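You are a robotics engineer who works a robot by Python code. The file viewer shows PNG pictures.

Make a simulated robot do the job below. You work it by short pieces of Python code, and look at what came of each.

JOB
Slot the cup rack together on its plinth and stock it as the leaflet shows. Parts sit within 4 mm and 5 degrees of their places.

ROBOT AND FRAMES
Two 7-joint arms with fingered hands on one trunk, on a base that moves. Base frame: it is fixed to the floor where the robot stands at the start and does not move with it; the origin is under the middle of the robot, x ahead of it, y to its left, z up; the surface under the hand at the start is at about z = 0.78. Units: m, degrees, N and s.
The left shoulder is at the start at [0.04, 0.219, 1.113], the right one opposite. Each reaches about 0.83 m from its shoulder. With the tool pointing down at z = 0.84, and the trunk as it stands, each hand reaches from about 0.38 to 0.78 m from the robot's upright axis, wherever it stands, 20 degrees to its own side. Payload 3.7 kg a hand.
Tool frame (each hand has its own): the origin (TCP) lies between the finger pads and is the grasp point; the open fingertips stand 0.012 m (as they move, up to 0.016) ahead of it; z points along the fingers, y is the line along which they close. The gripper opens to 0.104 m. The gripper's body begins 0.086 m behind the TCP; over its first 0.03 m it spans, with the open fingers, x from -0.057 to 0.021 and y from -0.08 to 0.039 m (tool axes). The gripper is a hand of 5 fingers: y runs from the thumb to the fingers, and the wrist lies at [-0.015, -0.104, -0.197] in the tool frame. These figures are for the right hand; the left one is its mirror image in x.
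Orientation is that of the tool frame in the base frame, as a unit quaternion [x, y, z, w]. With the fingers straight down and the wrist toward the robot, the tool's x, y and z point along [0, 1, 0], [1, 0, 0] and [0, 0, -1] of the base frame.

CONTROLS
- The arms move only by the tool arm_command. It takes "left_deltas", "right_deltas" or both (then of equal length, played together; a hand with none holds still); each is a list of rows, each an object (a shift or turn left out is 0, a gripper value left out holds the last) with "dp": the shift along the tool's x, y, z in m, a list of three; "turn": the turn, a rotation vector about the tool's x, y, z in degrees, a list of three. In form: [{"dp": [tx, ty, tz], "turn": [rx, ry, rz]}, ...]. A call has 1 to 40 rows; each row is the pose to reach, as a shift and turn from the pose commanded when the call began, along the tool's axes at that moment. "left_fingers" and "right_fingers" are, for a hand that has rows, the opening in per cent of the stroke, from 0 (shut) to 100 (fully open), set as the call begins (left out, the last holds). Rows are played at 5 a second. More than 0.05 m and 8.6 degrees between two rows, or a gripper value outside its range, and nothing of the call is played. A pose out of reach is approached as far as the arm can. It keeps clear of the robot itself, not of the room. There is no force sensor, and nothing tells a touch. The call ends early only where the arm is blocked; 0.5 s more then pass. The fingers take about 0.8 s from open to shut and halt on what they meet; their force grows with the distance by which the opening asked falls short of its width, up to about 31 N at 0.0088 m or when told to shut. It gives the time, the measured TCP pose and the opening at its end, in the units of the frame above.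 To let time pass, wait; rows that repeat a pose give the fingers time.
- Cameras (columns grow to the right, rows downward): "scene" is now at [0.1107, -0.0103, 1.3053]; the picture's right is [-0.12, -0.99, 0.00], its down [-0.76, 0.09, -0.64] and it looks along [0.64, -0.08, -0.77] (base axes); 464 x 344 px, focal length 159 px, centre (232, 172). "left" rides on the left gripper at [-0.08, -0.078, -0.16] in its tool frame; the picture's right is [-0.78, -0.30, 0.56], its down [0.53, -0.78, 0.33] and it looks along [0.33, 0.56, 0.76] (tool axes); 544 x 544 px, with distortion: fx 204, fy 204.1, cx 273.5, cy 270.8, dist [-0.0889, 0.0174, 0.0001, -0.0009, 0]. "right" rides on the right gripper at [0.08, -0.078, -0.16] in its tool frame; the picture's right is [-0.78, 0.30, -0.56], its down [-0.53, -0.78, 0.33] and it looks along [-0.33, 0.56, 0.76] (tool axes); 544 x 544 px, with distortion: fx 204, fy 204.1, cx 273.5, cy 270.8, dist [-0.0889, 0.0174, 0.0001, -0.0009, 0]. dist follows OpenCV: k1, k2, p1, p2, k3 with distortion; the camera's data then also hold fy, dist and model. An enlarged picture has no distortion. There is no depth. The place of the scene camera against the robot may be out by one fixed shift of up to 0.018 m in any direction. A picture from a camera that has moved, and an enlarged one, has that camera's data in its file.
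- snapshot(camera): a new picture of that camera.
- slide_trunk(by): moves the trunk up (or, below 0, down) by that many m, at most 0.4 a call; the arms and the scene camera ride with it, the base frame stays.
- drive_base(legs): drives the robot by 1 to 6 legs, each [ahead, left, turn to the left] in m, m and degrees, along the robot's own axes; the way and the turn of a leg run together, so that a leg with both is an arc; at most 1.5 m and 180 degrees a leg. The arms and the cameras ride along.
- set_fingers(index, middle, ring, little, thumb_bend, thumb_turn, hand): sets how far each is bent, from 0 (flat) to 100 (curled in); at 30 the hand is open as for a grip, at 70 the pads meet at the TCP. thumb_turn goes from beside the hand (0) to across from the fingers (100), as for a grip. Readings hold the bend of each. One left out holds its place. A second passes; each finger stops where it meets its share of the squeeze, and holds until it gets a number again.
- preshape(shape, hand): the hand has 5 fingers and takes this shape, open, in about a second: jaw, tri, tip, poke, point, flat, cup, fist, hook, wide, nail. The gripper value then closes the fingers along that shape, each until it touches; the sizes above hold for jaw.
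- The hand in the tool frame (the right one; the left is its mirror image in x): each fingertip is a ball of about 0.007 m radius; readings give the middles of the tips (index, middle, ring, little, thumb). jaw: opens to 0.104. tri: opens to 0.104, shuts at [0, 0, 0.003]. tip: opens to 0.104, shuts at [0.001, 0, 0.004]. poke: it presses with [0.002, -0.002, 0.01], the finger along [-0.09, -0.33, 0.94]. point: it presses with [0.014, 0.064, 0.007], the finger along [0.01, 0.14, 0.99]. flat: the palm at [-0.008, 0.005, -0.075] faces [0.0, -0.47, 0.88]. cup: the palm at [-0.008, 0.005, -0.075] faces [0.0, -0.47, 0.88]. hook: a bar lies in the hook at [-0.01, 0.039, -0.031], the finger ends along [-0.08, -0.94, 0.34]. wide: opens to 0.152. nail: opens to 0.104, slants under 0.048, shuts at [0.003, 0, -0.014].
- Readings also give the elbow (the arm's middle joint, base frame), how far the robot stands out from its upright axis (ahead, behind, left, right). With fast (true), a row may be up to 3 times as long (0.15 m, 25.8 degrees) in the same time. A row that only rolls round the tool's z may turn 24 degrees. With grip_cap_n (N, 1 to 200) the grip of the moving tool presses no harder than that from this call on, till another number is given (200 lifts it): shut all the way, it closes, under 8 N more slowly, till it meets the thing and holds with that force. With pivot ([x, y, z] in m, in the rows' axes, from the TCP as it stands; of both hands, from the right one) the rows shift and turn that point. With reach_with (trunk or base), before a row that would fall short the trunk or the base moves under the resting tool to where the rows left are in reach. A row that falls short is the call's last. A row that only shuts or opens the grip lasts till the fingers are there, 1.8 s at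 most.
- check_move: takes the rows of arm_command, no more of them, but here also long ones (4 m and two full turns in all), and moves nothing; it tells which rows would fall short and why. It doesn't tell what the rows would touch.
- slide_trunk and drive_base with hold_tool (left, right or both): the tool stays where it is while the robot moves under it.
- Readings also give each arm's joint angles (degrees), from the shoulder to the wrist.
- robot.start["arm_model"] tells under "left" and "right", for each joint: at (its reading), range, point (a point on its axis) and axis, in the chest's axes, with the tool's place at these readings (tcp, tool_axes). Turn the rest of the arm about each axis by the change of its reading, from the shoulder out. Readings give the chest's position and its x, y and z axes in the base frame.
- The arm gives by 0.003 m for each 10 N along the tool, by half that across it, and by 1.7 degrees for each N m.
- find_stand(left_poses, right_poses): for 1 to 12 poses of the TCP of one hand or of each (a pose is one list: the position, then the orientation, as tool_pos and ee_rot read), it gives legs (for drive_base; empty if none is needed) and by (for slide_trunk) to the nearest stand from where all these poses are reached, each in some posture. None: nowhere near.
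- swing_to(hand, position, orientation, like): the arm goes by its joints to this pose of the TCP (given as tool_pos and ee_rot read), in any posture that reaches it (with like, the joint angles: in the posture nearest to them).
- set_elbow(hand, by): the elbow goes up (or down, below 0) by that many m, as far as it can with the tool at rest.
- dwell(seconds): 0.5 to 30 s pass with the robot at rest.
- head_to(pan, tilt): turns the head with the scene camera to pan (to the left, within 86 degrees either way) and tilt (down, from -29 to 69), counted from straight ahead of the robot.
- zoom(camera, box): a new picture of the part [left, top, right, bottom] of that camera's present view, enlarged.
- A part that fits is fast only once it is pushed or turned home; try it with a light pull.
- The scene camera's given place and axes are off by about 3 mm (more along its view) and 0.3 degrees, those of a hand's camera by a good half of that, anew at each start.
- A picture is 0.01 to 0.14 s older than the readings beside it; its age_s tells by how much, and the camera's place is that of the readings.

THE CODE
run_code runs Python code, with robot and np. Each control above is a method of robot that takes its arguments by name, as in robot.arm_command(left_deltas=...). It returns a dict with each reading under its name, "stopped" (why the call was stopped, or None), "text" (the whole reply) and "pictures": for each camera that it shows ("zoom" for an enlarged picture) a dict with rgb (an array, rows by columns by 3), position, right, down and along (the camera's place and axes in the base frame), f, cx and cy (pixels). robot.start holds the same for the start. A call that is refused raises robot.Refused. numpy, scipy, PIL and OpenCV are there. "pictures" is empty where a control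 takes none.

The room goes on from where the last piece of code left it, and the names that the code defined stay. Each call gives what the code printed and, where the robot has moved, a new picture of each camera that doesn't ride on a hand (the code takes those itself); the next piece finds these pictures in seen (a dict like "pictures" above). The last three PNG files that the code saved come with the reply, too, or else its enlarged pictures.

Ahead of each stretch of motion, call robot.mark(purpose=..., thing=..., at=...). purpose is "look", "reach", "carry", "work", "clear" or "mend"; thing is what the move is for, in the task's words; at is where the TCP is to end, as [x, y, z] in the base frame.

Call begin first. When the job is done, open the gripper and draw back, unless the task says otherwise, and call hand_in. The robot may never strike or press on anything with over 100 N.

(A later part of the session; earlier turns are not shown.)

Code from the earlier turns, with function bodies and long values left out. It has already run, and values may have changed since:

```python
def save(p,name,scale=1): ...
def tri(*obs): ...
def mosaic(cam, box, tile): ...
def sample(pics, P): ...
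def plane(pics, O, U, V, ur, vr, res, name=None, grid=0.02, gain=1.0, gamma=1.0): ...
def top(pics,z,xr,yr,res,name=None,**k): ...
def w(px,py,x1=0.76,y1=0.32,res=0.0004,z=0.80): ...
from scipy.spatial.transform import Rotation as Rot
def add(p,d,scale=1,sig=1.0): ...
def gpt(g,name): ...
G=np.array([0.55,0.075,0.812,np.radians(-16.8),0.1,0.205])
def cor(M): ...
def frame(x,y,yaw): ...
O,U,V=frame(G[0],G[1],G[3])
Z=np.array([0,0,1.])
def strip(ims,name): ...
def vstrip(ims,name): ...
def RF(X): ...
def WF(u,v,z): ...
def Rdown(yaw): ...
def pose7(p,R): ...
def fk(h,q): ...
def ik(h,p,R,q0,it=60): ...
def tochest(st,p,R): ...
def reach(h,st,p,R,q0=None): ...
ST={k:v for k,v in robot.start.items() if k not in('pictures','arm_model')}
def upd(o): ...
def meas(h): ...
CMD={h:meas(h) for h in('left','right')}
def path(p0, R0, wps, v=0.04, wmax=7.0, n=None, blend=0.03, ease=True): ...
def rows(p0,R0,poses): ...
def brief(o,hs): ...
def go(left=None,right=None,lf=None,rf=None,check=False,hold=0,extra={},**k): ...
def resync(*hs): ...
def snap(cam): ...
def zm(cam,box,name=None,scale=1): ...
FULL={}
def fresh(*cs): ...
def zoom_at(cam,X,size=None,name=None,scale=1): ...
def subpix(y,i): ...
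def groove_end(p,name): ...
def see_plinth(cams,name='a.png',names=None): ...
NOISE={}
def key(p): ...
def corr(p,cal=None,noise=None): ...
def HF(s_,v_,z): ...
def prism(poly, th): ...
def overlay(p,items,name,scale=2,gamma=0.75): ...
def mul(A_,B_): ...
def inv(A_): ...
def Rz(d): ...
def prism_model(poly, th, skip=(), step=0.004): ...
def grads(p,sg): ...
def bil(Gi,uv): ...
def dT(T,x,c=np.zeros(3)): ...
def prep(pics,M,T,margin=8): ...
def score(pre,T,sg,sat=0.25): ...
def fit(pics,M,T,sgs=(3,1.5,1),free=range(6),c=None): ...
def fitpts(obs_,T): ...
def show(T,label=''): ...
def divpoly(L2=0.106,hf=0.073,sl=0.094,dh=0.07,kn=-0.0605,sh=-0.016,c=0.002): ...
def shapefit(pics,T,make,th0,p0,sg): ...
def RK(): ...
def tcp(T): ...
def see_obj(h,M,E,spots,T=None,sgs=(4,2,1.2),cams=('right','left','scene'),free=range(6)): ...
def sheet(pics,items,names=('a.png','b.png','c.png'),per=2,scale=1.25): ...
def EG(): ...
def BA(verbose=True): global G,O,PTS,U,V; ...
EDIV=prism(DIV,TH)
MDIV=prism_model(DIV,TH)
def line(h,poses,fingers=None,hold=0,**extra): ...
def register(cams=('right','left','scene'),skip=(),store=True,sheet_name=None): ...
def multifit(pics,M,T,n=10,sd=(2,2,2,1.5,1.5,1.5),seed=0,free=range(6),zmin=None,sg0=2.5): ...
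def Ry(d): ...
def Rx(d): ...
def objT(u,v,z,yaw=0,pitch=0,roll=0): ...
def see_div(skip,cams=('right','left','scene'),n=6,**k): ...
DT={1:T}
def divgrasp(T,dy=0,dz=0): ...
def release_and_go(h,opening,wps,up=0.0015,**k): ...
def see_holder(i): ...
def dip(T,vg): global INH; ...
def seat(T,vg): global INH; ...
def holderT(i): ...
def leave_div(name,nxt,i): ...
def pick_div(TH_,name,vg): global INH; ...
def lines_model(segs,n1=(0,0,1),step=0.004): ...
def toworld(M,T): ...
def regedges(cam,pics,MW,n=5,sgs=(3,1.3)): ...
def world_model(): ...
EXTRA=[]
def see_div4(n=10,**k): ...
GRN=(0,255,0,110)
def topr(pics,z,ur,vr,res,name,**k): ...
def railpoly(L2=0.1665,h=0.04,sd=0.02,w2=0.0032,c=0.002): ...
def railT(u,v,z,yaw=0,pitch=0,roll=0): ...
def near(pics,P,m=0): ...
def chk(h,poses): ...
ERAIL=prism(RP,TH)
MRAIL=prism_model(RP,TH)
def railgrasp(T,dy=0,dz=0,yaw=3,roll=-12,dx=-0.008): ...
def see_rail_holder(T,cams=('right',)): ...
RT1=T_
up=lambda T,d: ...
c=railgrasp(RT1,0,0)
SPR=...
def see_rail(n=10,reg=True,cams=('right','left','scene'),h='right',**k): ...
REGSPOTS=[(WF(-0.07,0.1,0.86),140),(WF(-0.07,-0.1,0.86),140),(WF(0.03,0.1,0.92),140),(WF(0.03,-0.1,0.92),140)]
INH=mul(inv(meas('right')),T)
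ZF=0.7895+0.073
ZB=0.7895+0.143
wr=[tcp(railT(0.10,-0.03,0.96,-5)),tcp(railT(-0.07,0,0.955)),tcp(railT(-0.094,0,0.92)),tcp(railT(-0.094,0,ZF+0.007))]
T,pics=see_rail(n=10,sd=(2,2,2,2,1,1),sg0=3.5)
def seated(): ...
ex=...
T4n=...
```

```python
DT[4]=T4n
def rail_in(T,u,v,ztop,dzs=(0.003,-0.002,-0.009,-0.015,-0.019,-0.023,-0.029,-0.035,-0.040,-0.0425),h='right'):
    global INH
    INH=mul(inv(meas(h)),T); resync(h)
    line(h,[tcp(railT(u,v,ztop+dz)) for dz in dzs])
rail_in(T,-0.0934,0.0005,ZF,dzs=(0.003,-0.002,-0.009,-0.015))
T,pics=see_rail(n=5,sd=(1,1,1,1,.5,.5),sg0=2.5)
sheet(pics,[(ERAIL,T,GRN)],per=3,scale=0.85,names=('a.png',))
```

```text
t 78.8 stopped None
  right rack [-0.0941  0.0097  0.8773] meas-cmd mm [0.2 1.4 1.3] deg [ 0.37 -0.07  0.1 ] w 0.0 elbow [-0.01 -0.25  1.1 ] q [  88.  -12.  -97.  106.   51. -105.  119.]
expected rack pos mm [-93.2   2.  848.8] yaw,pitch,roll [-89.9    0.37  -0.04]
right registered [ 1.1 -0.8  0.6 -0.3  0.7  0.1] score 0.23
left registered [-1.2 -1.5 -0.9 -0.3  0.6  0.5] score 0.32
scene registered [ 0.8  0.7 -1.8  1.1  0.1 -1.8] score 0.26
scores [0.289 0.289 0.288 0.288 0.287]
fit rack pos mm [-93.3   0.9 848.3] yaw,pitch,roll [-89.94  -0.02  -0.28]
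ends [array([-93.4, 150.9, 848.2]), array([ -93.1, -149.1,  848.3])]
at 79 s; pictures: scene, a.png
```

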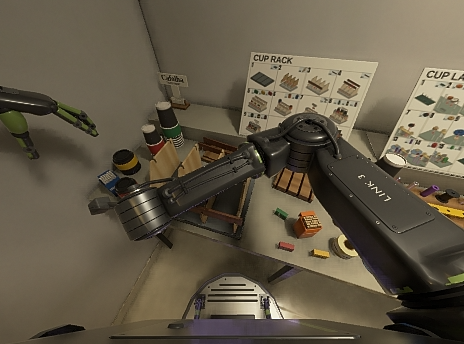

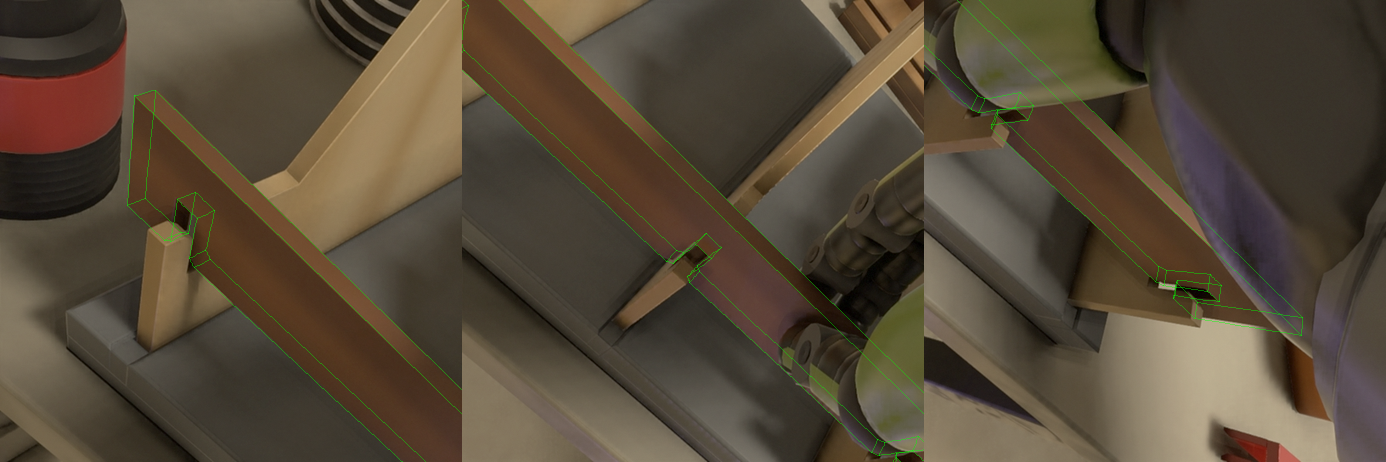

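```python
rail_in(T,-0.0934,0.0005,ZF,dzs=(-0.019,-0.023,-0.029,-0.035,-0.040,-0.0435))
T,pics=see_rail(n=5,sd=(1,1,1,1,.5,.5),sg0=2.5)
sheet(pics,[(ERAIL,T,GRN)],per=3,scale=0.85,names=('a.png',))
```

```text
t 80.3 stopped None
  right rack [-0.0942  0.0102  0.8506] meas-cmd mm [0.1 0.9 2.6] deg [ 0.06 -0.38 -0.18] w 0.0 elbow [-0.01 -0.26  1.06] q [  80.  -12.  -97.  105.   43. -107.  116.]
expected rack pos mm [-93.1   1.4 821.5] yaw,pitch,roll [-90.18   0.17   0.35]
right registered [-0.3  1.3  0.3 -0.5  2.1  0.4] score 0.25
left registered [-0.8 -0.9 -1.8  0.3 -0.2  1.2] score 0.35
scene registered [-0.5 -1.3 -0.9  0.2  0.3  2. ] score 0.27
scores [0.265 0.265 0.265 0.264 0.264]
fit rack pos mm [-93.8  -0.2 823.2] yaw,pitch,roll [-90.08  -0.02   0.36]
ends [array([-93.6, 149.8, 823.1]), array([ -94. , -150.2,  823.2])]
at 80 s; pictures: scene, a.png
```

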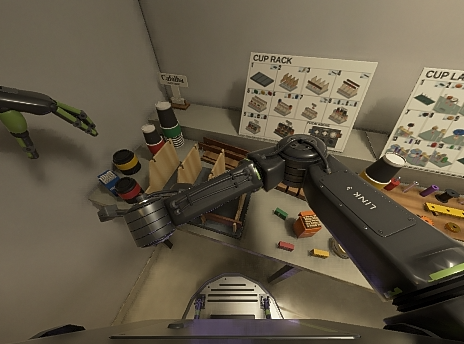

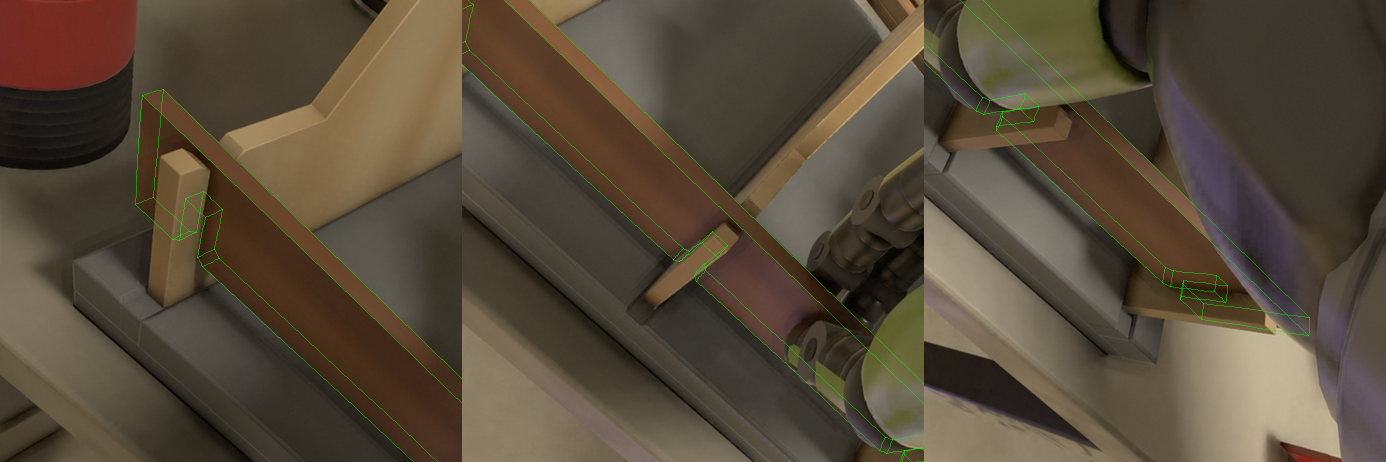

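```python
RTS={'f':T}
def rail_world(T): 
    M=toworld(MRAIL,T); return M[np.abs(np.abs((M[:,:3]-O)@V)[:,None]-[0.05,0.15]).min(1)>0.008]
EXTRA.append(rail_world(T))
RT2=mul(RT1,(np.array([0,0.042,0]),np.eye(3)))
p,R=CMD['right']
robot.mark(purpose='clear',thing='front rail',at=(p+Z*0.04).tolist())
line('right',[(p+Z*0.003,R),(p+Z*0.003,R),(p+Z*0.015,R),(p+Z*0.04,R)],fingers=22)
robot.mark(purpose='reach',thing='middle rail',at=railgrasp(RT2)[0].tolist())
go(right=[(p+Z*0.115+U*0.01,R),railgrasp(RT2,-0.01,0.15,3,-8),railgrasp(RT2,-0.001,0.045,3,-8)],rf=14,v=0.045,blend=0.04)
RT2=see_rail_holder(RT2); show(RT2); save(FULL['right'],'b.png',1.6)
```

```text
t 81.6 stopped None
  right rack [-0.0949  0.009   0.8863] meas-cmd mm [-0.6 -0.4 -1.7] deg [-0.1  -0.05  0.06] w 0.0232 elbow [-0.01 -0.26  1.07] q [  83.  -12.  -92.  107.   46. -111.  114.]
t 84.3 stopped None
  right rack [ 0.2056 -0.0441  0.8626] meas-cmd mm [ 0.2 -3.4 -0.8] deg [-0.12  0.27 -0.24] w 0.0129 elbow [ 0.02 -0.33  1.09] q [ 87.   3. -93.  59.  60. -81.  81.]
scores [0.314 0.198 0.165 0.134 0.126 0.075]
shift mm [ 1.342  -5.1928  1.8521] [-2.0163  0.      0.    ]
tcp in rail frame [-0.0061  0.0046  0.0723]
 rack pos mm [200.1 -49.4 790.3] yaw,pitch,roll [-99.1   0.    0. ]
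at 84 s; pictures: scene, a.png, b.png
```

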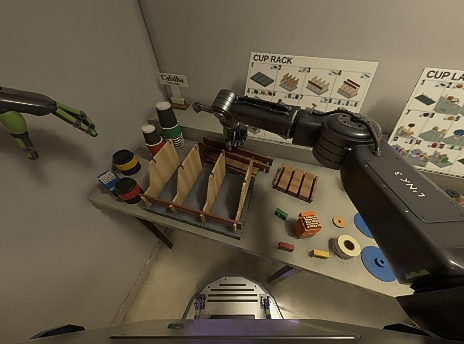

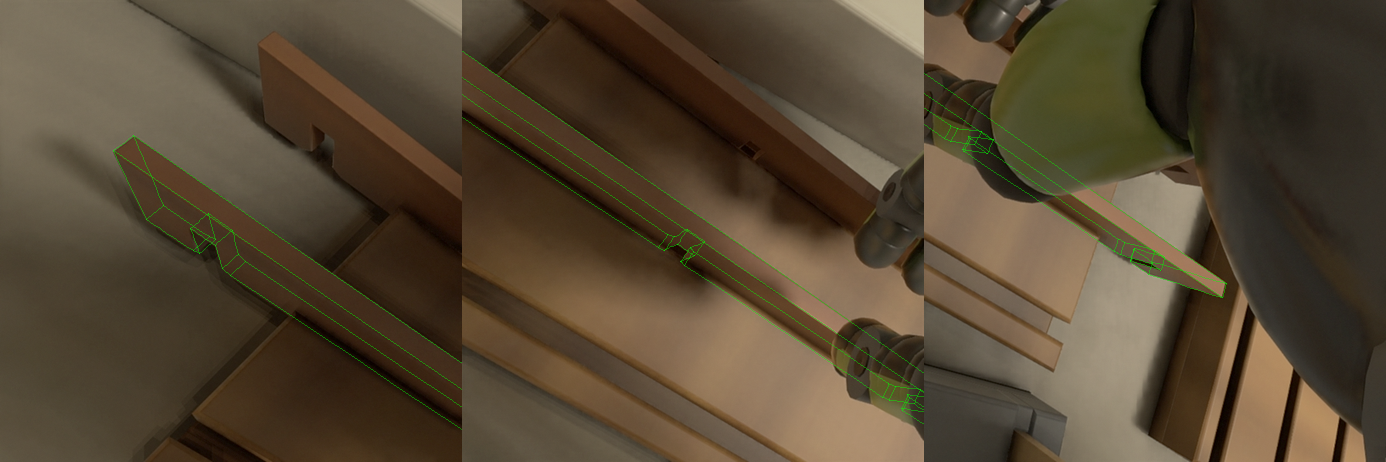

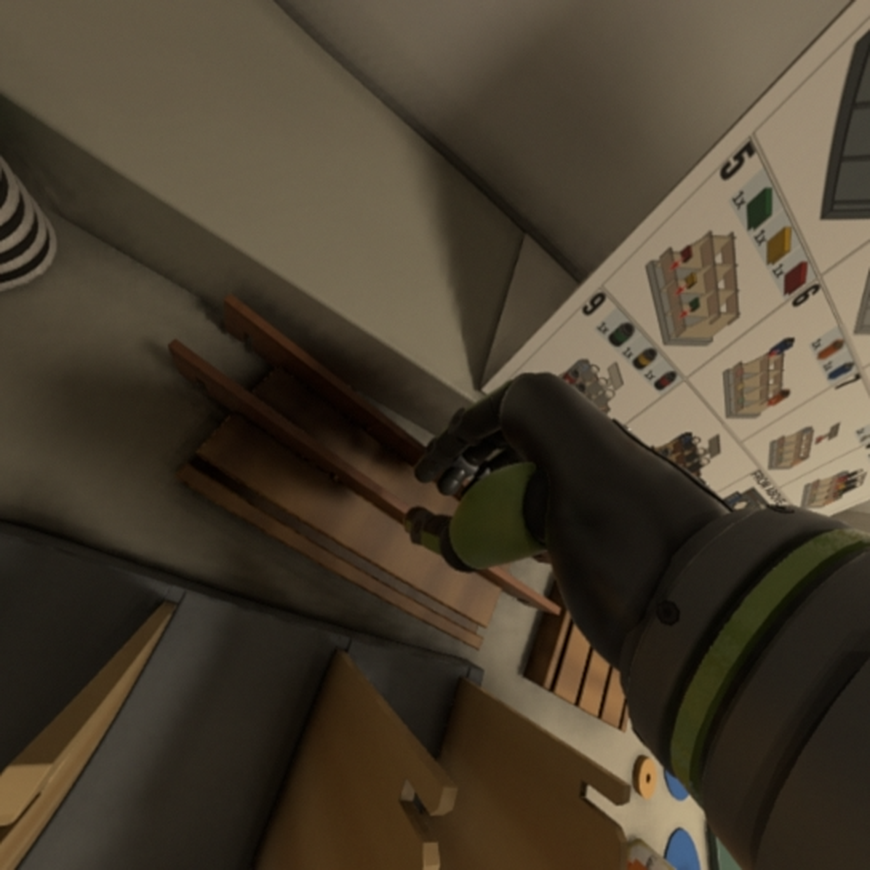

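```python
resync('right'); RT2=(np.array([*RT2[0][:2],0.7893]),RT2[1])
go(right=[railgrasp(RT2,-0.001,0.022,3,-8),railgrasp(RT2,-0.001,0,3,-8)],v=0.016,blend=0.005)
c=railgrasp(RT2,0,0,3,-8); line('right',[c],fingers=0,hold=2)
robot.mark(purpose='carry',thing='middle rail',at=WF(0,0.008,0.92).tolist())
u0,v0,z0=RF(RT2[0]); Tn=railT(0.177,v0,z0,-2)
ps=[railgrasp(railT(u0+(0.177-u0)*t,v0,z0+0.001*t,-9.1+7.1*t),0,0,3+9*t,-8+2*t) for t in (0.2,0.5,0.8,1.0)]
ps+=[railgrasp(Tn,0,dz,yw,rl) for dz,yw,rl in((0.008,13,-5),(0.022,14,-3),(0.05,15,0),(0.085,15,3),(0.12,15,3))]
INH=mul(inv(railgrasp(Tn,0,0,15,3)),Tn)
ps+=path(*ps[-1],[tcp(railT(0.17,v0,0.955,-1)),tcp(railT(0.02,0,0.958)),tcp(railT(0.0005,0.0005,ZB+0.011))],v=0.035,blend=0.02)
line('right',ps); print(ST['right_fingertips'])
T,pics=see_rail(n=16,sd=(2,3,3,3,2,3),sg0=4)
sheet(pics,[(ERAIL,T,GRN)]+seated(),per=3,scale=0.85)
```

```text
t 85.8 stopped None
  right rack [ 0.2008 -0.039   0.8197] meas-cmd mm [0.5 2.3 0.4] deg [-0.02 -0.22 -0.06] w 0.0128 elbow [ 0.02 -0.32  1.07] q [ 83.   1. -95.  57.  57. -78.  85.]
t 87.0 stopped None
  right rack [ 0.2015 -0.0384  0.82  ] meas-cmd mm [0.1 3.1 0.7] deg [ 0.04 -0.07  0.26] w 0.0001 elbow [ 0.02 -0.32  1.07] q [ 83.   1. -94.  57.  57. -78.  84.]
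t 91.0 stopped None
  right rack [0.0016 0.0096 0.9726] meas-cmd mm [ 1.1  1.1 -0.9] deg [-0.12 -0.24  0.11] w 0.0001 elbow [ 0.02 -0.31  1.17] q [100.  -2. -89.  99.  61. -97. 101.]
[[0.006, 0.0078, 0.0052], [-0.012, 0.0062, 0.0039], [-0.027, 0.0028, 0.0002], [-0.0418, 0.0018, -0.0122], [0.0009, -0.007, 0.0016]]
expected rack pos mm [  1.7   1.6 942.6] yaw,pitch,roll [-89.89  -0.05   0.27]
right registered [ 0.7  0.8 -0.  -0.4  0.1  0. ] score 0.27
left registered [ 0.7 -0.4 -0.1 -1.5  0.1  0.2] score 0.35
scene registered [ 0.6  0.6 -0.3  0.4  0.3  0.8] score 0.30
scores [0.392 0.392 0.391 0.391 0.391 0.391 0.391 0.391 0.391 0.391 0.391 0.32
 0.319 0.314 0.275 0.244]
fit rack pos mm [  0.9   0.  942.4] yaw,pitch,roll [-86.2   -0.11  -0.34]
ends [array([ -9. , 149.7, 942.1]), array([  10.9, -149.6,  942.7])]
at 91 s; pictures: scene, a.png, b.png, c.png
```

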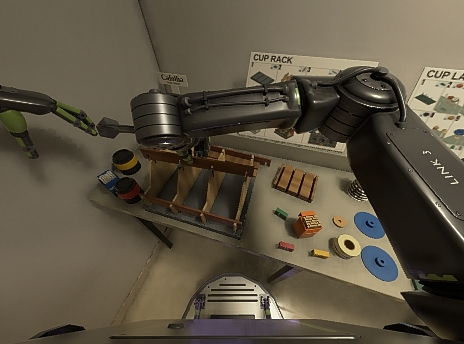

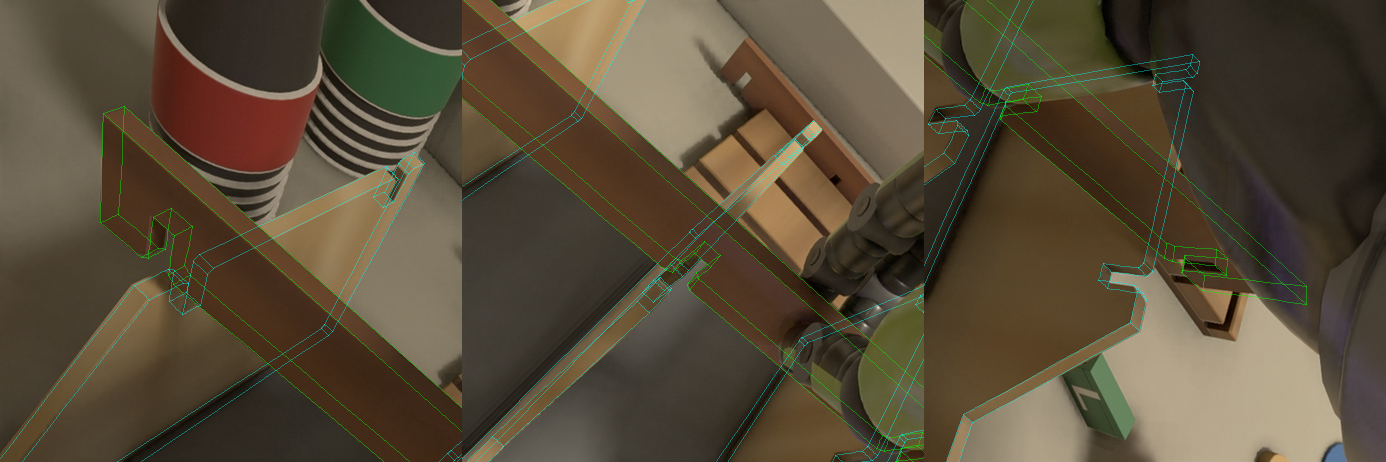

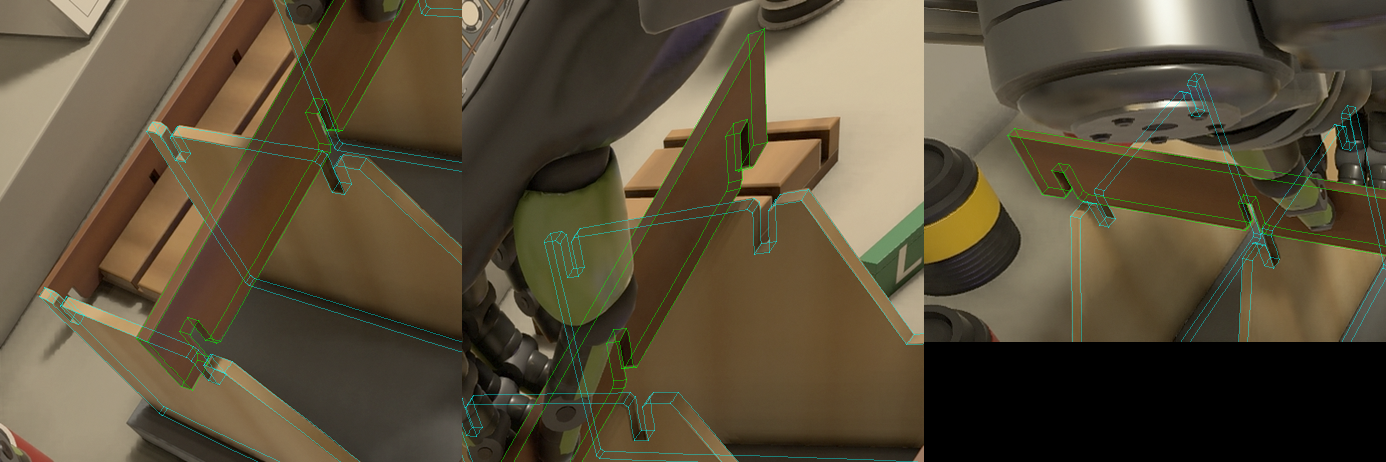

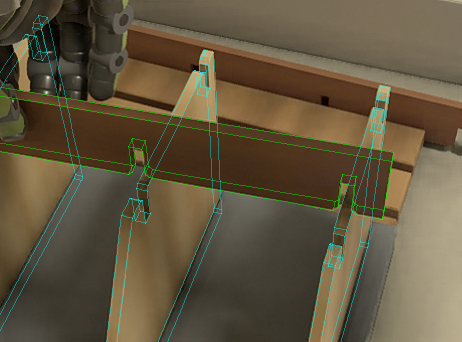

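```python
def rail_seat(T,u,v,ztop):
    rail_in(T,u,v,ztop,dzs=(0.007,0.004,-0.002,-0.009,-0.015))
    T,pics=see_rail(n=5,sd=(1,1,1,1,.5,.5),sg0=2.5)
    E=[RF(T[0]+T[1]@[e*0.15,0,0]) for e in(-1,1)]
    if max(abs(e[0]-u) for e in E)<0.002 and abs(RF(T[0])[1]-v)<0.002 and max(e[2] for e in E)<ztop-0.01:
        rail_in(T,u,v,ztop,dzs=(-0.019,-0.023,-0.029,-0.035,-0.040,-0.0435))
        T,pics=see_rail(n=5,sd=(1,1,1,1,.5,.5),sg0=2.5)
    sheet(pics,[(ERAIL,T,GRN)],per=3,scale=0.85,names=('a.png','b.png')); return T
T=rail_seat(T,0.0005,0.0005,ZB)
```

```text
t 92.3 stopped None
  right rack [0.0003 0.0114 0.9474] meas-cmd mm [-1.3  1.5 -0.3] deg [-0.   -0.06 -0.01] w 0.0001 elbow [ 0.01 -0.3   1.16] q [ 98.  -4. -92.  98.  59. -98. 106.]
expected rack pos mm [ -0.8   2.  917.1] yaw,pitch,roll [-90.01   0.02   0.06]
right registered [ 1.3 -0.  -2.2 -0.7  0.7  0.4] score 0.25
left registered [ 0.8 -0.9 -0.4 -0.9  0.3  0.5] score 0.34
scene registered [-0.3 -0.6  0.4  0.1  0.7  2.4] score 0.31
scores [0.341 0.34  0.34  0.34  0.339]
fit rack pos mm [  0.9   0.9 917.9] yaw,pitch,roll [-89.02   0.19  -0.03]
ends [array([ -1.7, 150.9, 918.4]), array([   3.4, -149.1,  917.4])]
at 92 s; pictures: scene, a.png, b.png
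```

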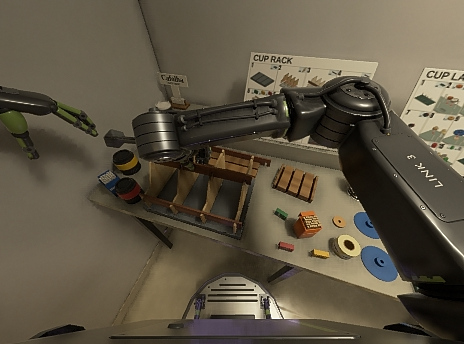

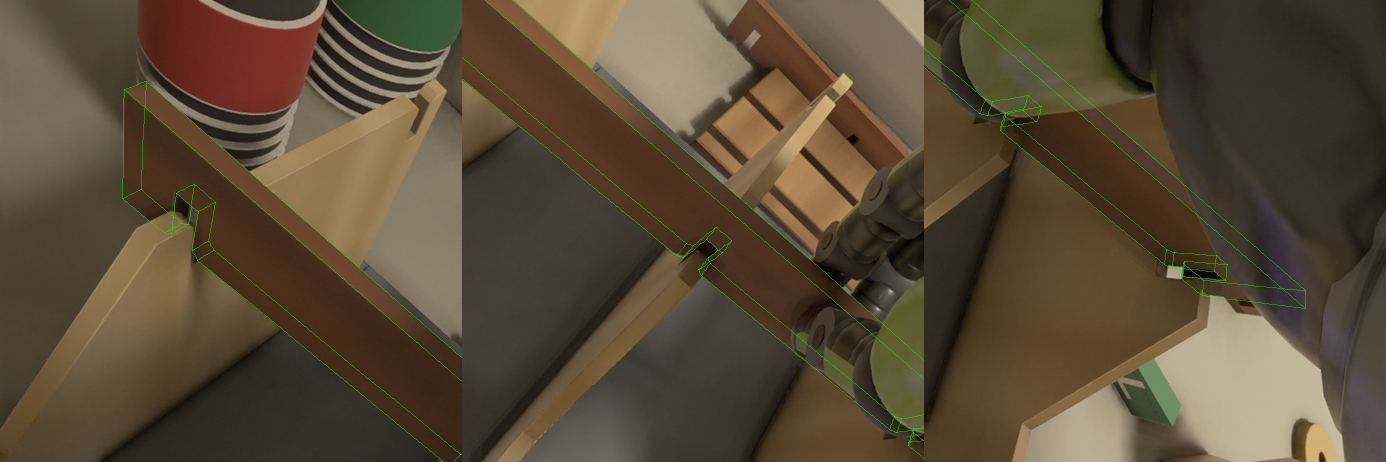

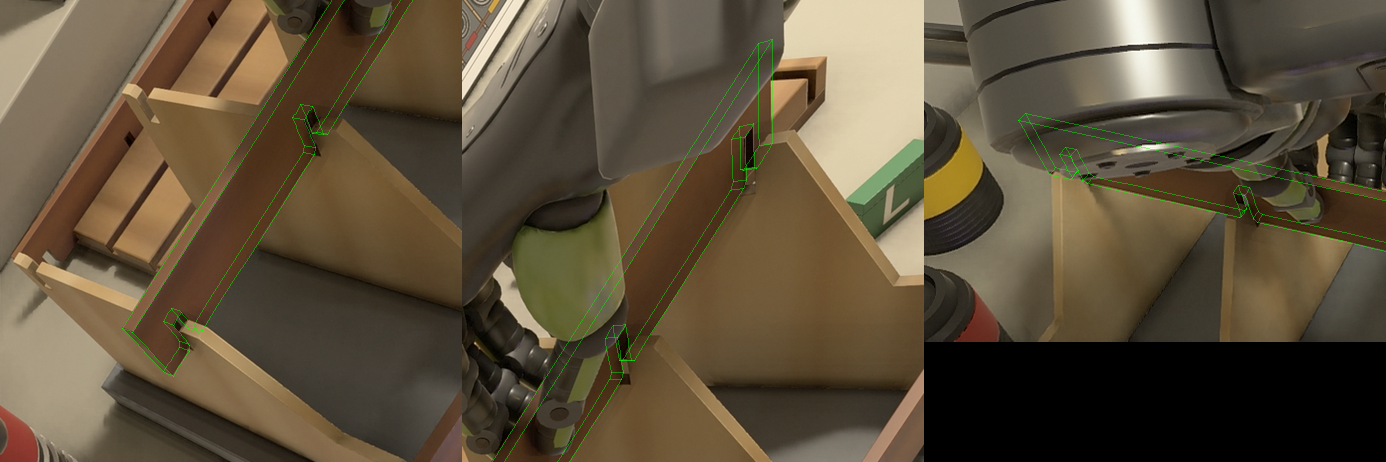

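```python
rail_in(T,0.0005,0.0005,ZB,dzs=(-0.015,-0.016,-0.019,-0.022,-0.026))
T,pics=see_rail(n=5,sd=(1,1,1,1,.5,.5),sg0=2.5)
E=[RF(T[0]+T[1]@[e*0.15,0,0]) for e in(-1,1)]
if max(abs(e[0]-0.0005) for e in E)<0.0015 and max(e[2] for e in E)<ZB-0.0225:
    rail_in(T,0.0005,0.0005,ZB,dzs=(-0.030,-0.035,-0.040,-0.0435))
    T,pics=see_rail(n=5,sd=(1,1,1,1,.5,.5),sg0=2.5)
sheet(pics,[(ERAIL,T,GRN)],per=3,scale=0.85,names=('a.png','b.png'))
```

```text
t 93.8 stopped None
  right rack [0.0011 0.0097 0.9369] meas-cmd mm [ 1.1 -1.4  0.9] deg [ 0.15  0.06 -0.08] w 0.0001 elbow [ 0.01 -0.29  1.15] q [ 97.  -4. -93.  98.  58. -98. 107.]
expected rack pos mm [  1.5  -0.9 907.4] yaw,pitch,roll [-90.08   0.13  -0.1 ]
right registered [ 0.5 -0.6  0.3  0.5  0.5  0.8] score 0.26
left registered [ 1.5 -0.8  0.2 -1.7  0.7  0.5] score 0.35
scene registered [ 1.1  1.1  0.4 -0.2  0.8  0.7] score 0.32
scores [0.314 0.313 0.313 0.303 0.296]
fit rack pos mm [ -2.    0.  910.2] yaw,pitch,roll [-90.68  -0.77   0.31]
ends [array([ -0.2, 150. , 908.2]), array([  -3.8, -150. ,  912.2])]
at 94 s; pictures: scene, a.png, b.png
```

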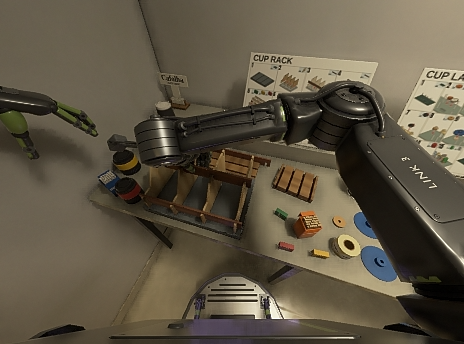

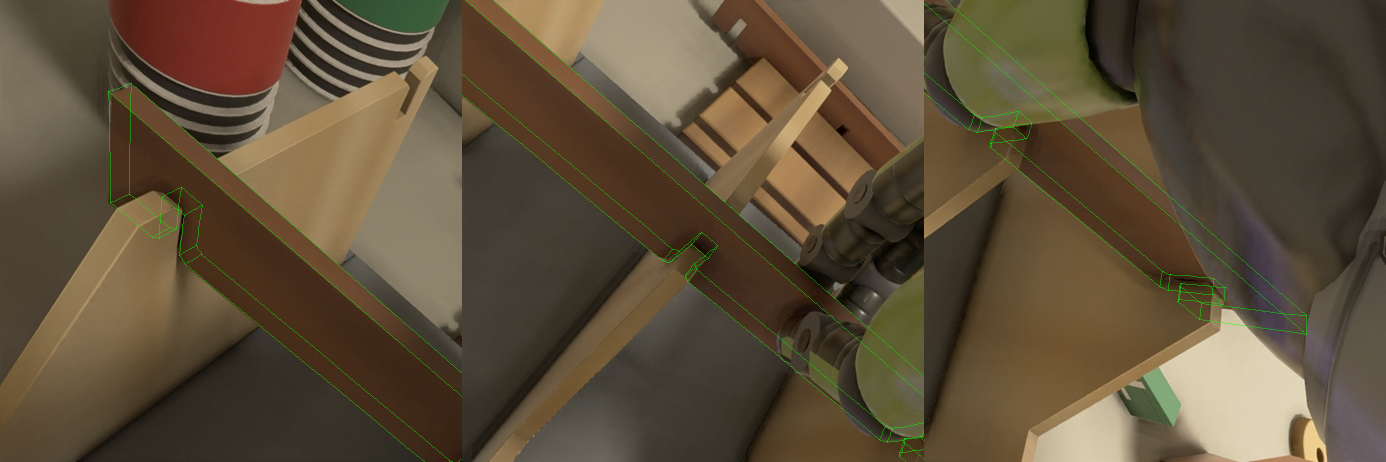

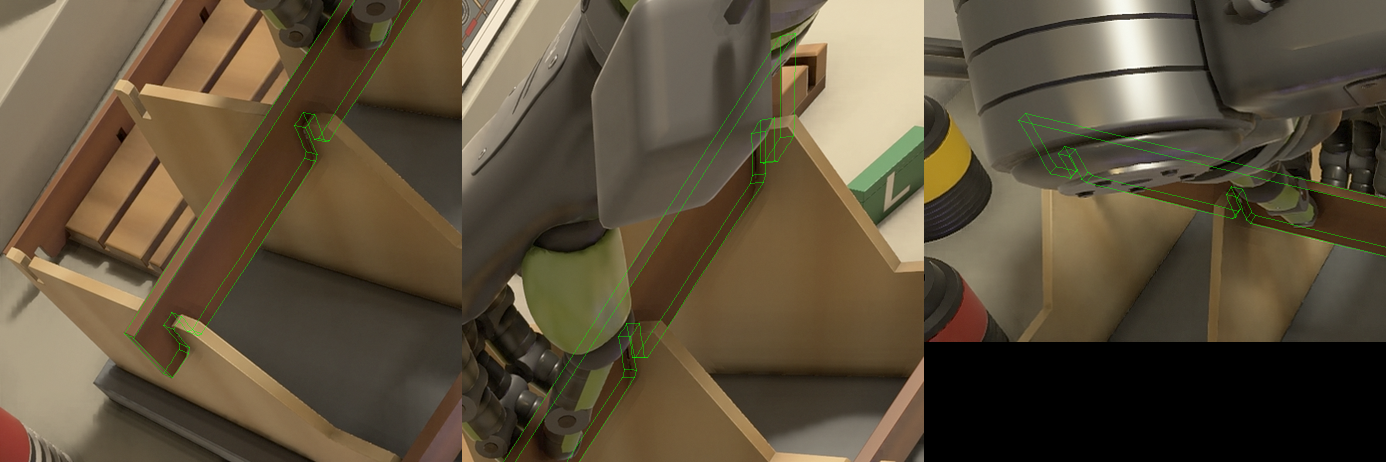

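```python
INH=mul(inv(meas('right')),T); resync('right')
robot.mark(purpose='mend',thing='middle rail',at=WF(0,0.008,0.93).tolist())
line('right',[tcp(railT(u,0.0003,z,yw,pt_)) for u,z,yw,pt_ in((-0.001,0.9115,-0.4,-0.77),(0.0006,0.9115,0,-0.77),(0.001,0.9105,0.1,-0.7),(0.0008,0.908,0.1,-0.5))])
T,pics=see_rail(n=5,sd=(1,1,1,1,.5,.5),sg0=2.5)
sheet(pics,[(ERAIL,T,GRN)],per=3,scale=0.85,names=('a.png','b.png'))
```

```text
t 95.0 stopped None
  right rack [0.0022 0.0109 0.9344] meas-cmd mm [-1.7  1.1 -0.3] deg [-0.02  0.26 -0.12] w 0.0001 elbow [ 0.01 -0.3   1.15] q [ 96.  -4. -93.  98.  58. -97. 106.]
expected rack pos mm [ -1.1   1.3 907.7] yaw,pitch,roll [-90.02  -0.6   -0.24]
right registered [ 1.4  0.9  1.8 -0.4 -0.  -0.4] score 0.25
left registered [ 0.1 -0.8  0.4 -1.9  0.3  0.8] score 0.35
scene registered [-0.4  0.3  1.4 -0.3  0.1  0.8] score 0.32
scores [0.316 0.313 0.311 0.31  0.31 ]
fit rack pos mm [ -1.6   0.5 908. ] yaw,pitch,roll [-90.38  -0.63  -0.11]
ends [array([ -0.6, 150.5, 906.4]), array([  -2.6, -149.5,  909.6])]
at 95 s; pictures: scene, a.png, b.png
```

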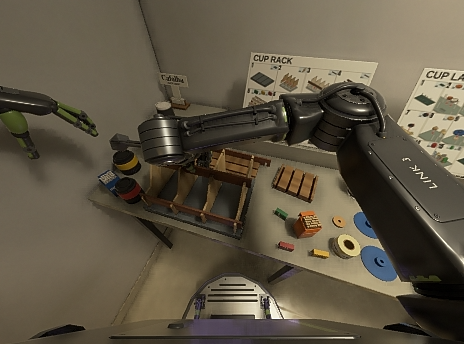

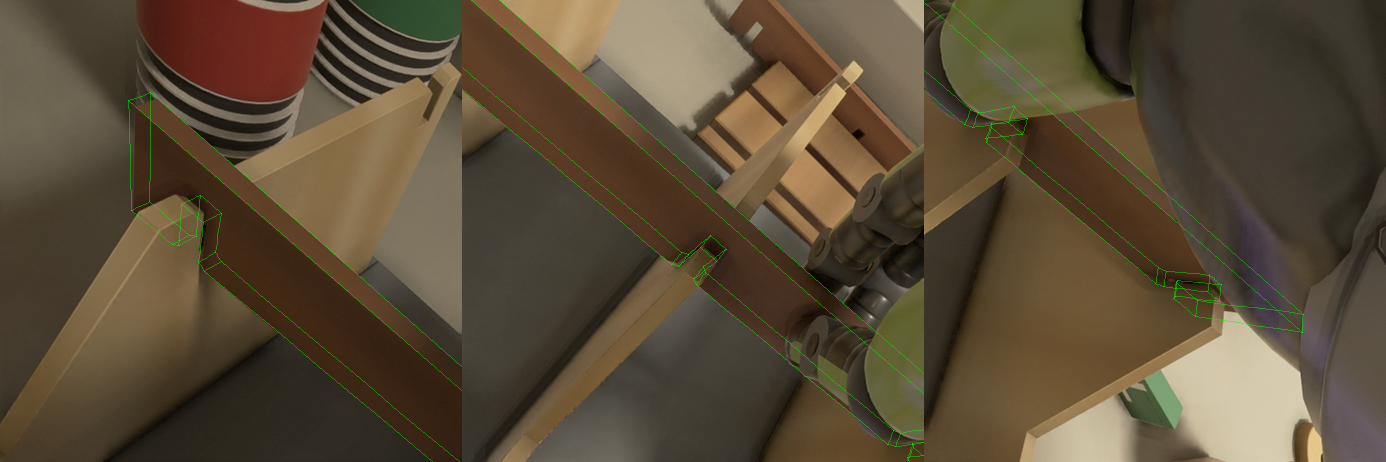

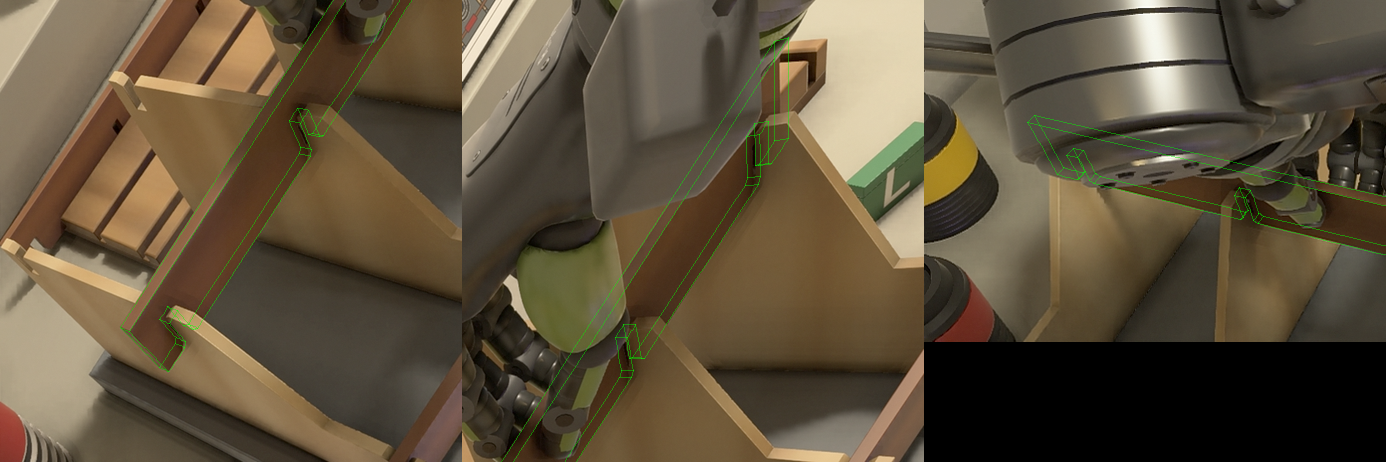

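```python
def rack_pics(cams=('scene','left','right')):
    spots=[WF(-0.08,0.15,0.85),WF(-0.08,0.05,0.85),WF(-0.08,-0.05,0.85),WF(-0.08,-0.15,0.85),WF(0.05,0.15,0.92),WF(0.05,0.05,0.92),WF(0.05,-0.05,0.92),WF(0.05,-0.15,0.92)]
    return {cam:[p for p in (zoom_at(cam,X,77 if cam=='scene' else 100) for X in spots) if p] for cam in cams}
def tolocal(MW,T): Ti=inv(T); return toworld(MW,Ti)
RP_=rack_pics(); T0=objT(0,0,G[2]); ML_=tolocal(world_model(),T0)
for cam,ps in RP_.items():
    k=key(ps[0]); keep=NOISE.pop(k,None)
    T_,sc=multifit(ps,ML_,T0,n=6,sd=(1.5,1.5,0,0,0,0.7),free=(0,1,5)); show(T_,cam+' %.2f'%sc)
    if keep is not None: NOISE[k]=keep
sheet([RP_['scene'][i] for i in(0,3,2,7)],seated()+[EG()],per=2,names=('a.png','b.png'))
```

```text
scores [0.341 0.341 0.341 0.341 0.341 0.221]
scene 0.34 rack pos mm [  0.1  -0.2 805.4] yaw,pitch,roll [0.13 0.   0.  ]
scores [0.296 0.296 0.296 0.296 0.296 0.296]
left 0.30 rack pos mm [  0.8  -1.  805.4] yaw,pitch,roll [0.08 0.   0.  ]
scores [0.221 0.218 0.215 0.215 0.163 0.126]
right 0.22 rack pos mm [ -0.8  -1.1 805.4] yaw,pitch,roll [0.19 0.   0.  ]
at 95 s; pictures: a.png, b.png
```

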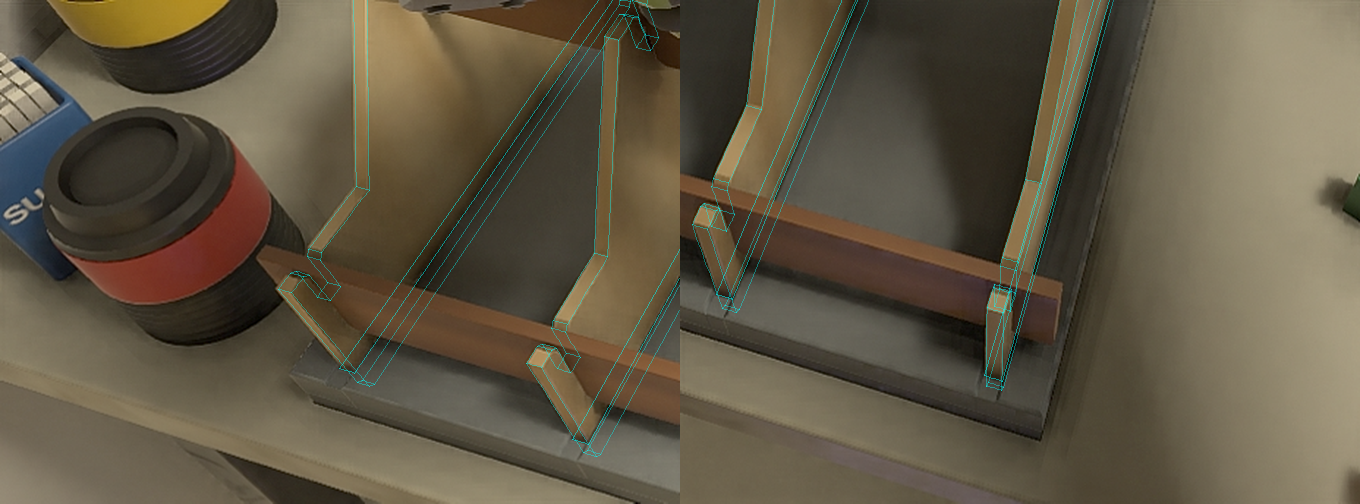

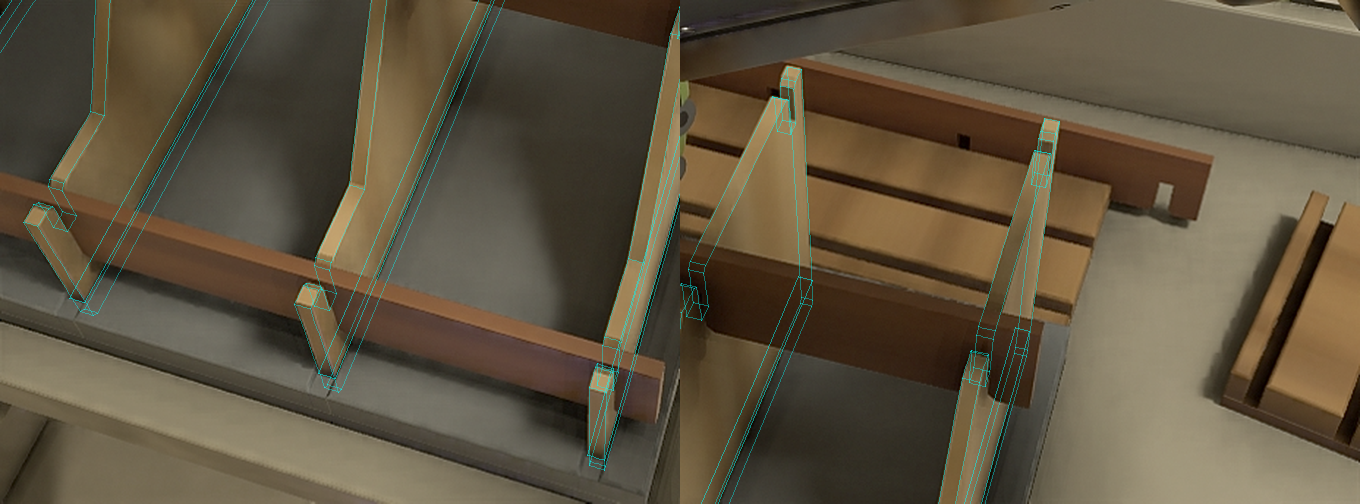

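```python
J=WF(0,-0.15,0.93)
ps=[zoom_at('scene',J,40),zoom_at('left',J,45),zoom_at('right',J,60)]
strip([overlay(p,[],None,660/p['rgb'].shape[1],gamma=0.55) for p in ps[:2]],'a.png'); overlay(ps[2],[],'b.png',1.5,gamma=0.55)
ps2=[zoom_at(c,WF(0,v_,0.935),77 if c=='scene' else 90) for c in('scene','left','right') for v_ in(-0.15,-0.05,0.05,0.15)]; ps2=[p for p in ps2 if p]
Tn=railT(0.0005,0.0003,0.907); T_,sc=multifit(ps2,MRAIL,Tn,n=8,sd=(.7,1.5,1.5,1,.4,.5),sg0=1.8); show(T_); print([np.round(RF(T_[0]+T_[1]@[e*0.15,0,0])*1000,1) for e in(-1,1)])
strip([overlay(p,[(ERAIL,T_,GRN)],None,660/p['rgb'].shape[1],gamma=0.55) for p in (ps[0],ps[2])],'c.png')
```

```text
scores [0.301 0.301 0.3   0.3   0.297 0.293 0.284 0.163]
 rack pos mm [ -1.8   1.3 908.4] yaw,pitch,roll [-89.9    0.1    0.03]
[array([ -2.1, 151.3, 908.6]), array([  -1.6, -148.7,  908.1])]
at 95 s; pictures: a.png, b.png, c.png
```

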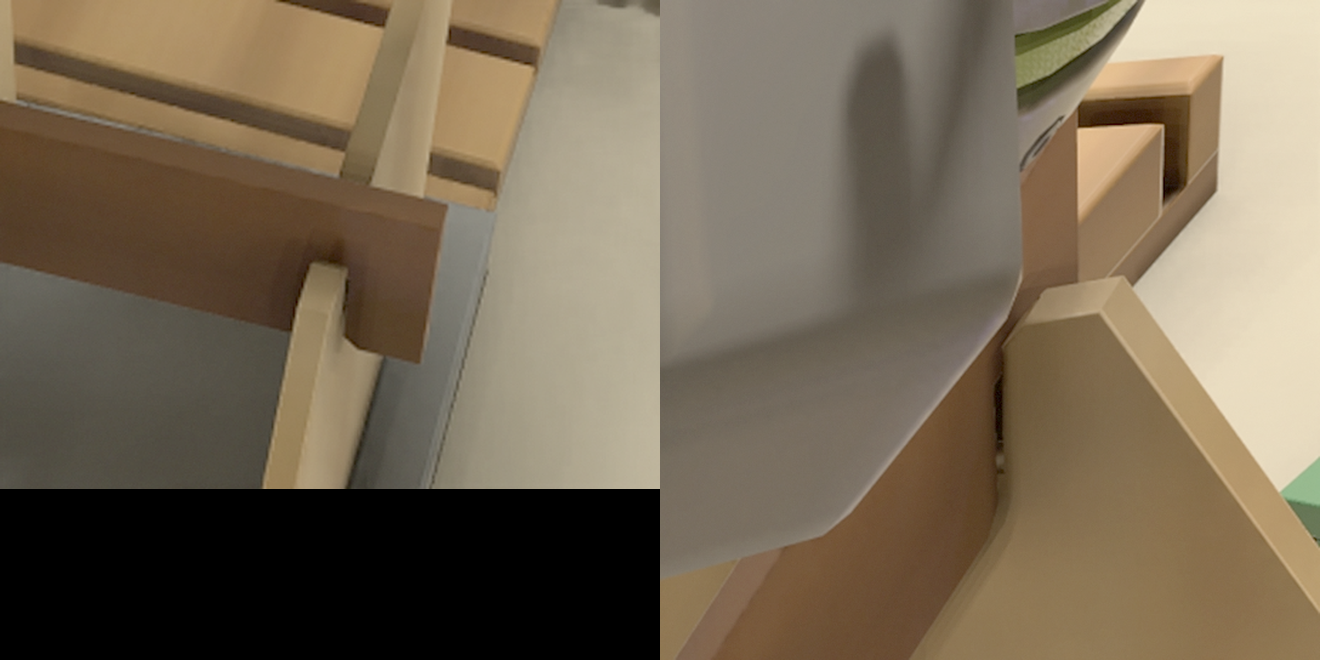

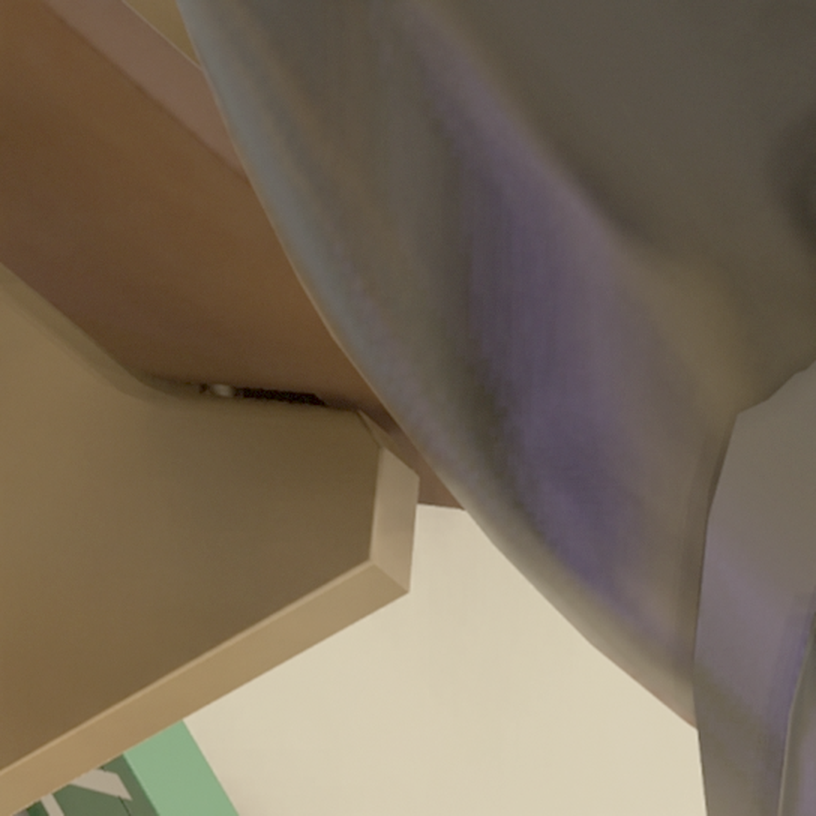

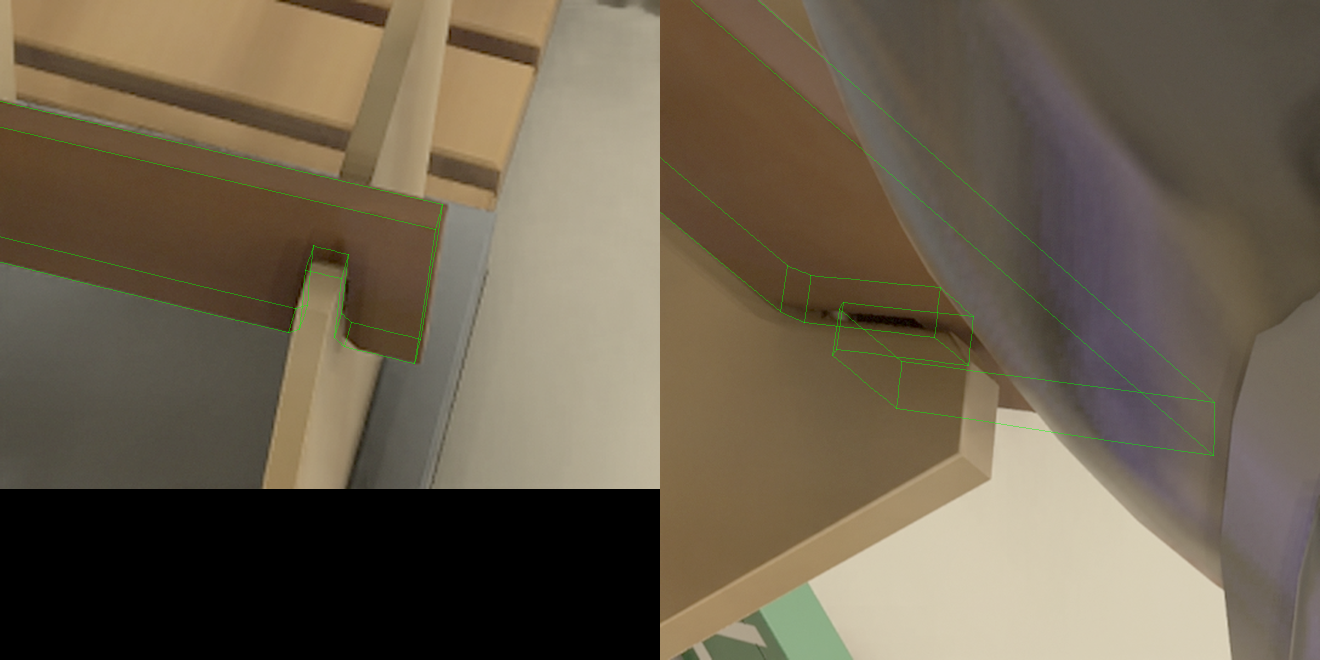

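```python
robot.mark(purpose='carry',thing='middle rail',at=WF(0,0.008,0.92).tolist())
p,R=CMD['right']; R2_=Rot.from_rotvec(U*np.radians(0.0)).as_matrix()@R
line('right',[(p-U*0.001*min(1,i+1)-Z*dz,R) for i,dz in enumerate((0.004,0.009,0.014,0.0185))])
INH=mul(inv(meas('right')),railT(0.0005,0.0003,ZB-0.04))
T,pics=see_rail(n=4,sd=(.5,.5,1,.3,.3,.1),sg0=2,free=(0,2,4))
ps=[zoom_at('scene',J,50),zoom_at('left',WF(0,0.15,0.93),50),zoom_at('right',WF(0,0.15,0.93),90),zoom_at('right',J,90)]
sheet(ps,[],per=2,names=('a.png','b.png'))
```

```text
t 96.1 stopped None
  right rack [0.0012 0.0103 0.9228] meas-cmd mm [-1.7  0.5  6.6] deg [-0.05 -0.23 -0.12] w 0.0001 elbow [ 0.01 -0.29  1.14] q [ 95.  -4. -95.  98.  56. -96. 108.]
expected rack pos mm [  0.5   0.3 892.5] yaw,pitch,roll [-90.   0.   0.]
right registered [ 0.3 -0.8 -0.6  0.3 -0.4  0.3] score 0.26
left registered [-0.3 -1.9  0.2 -2.2  0.6  1. ] score 0.36
scene registered [-1.   0.4  0.4 -0.2  0.4  1.2] score 0.31
scores [0.292 0.292 0.292 0.292]
fit rack pos mm [  0.5   0.7 892.5] yaw,pitch,roll [-90.     0.09   0.  ]
ends [array([  0.5, 150.7, 892.7]), array([   0.5, -149.3,  892.2])]
at 96 s; pictures: scene, a.png, b.png
```

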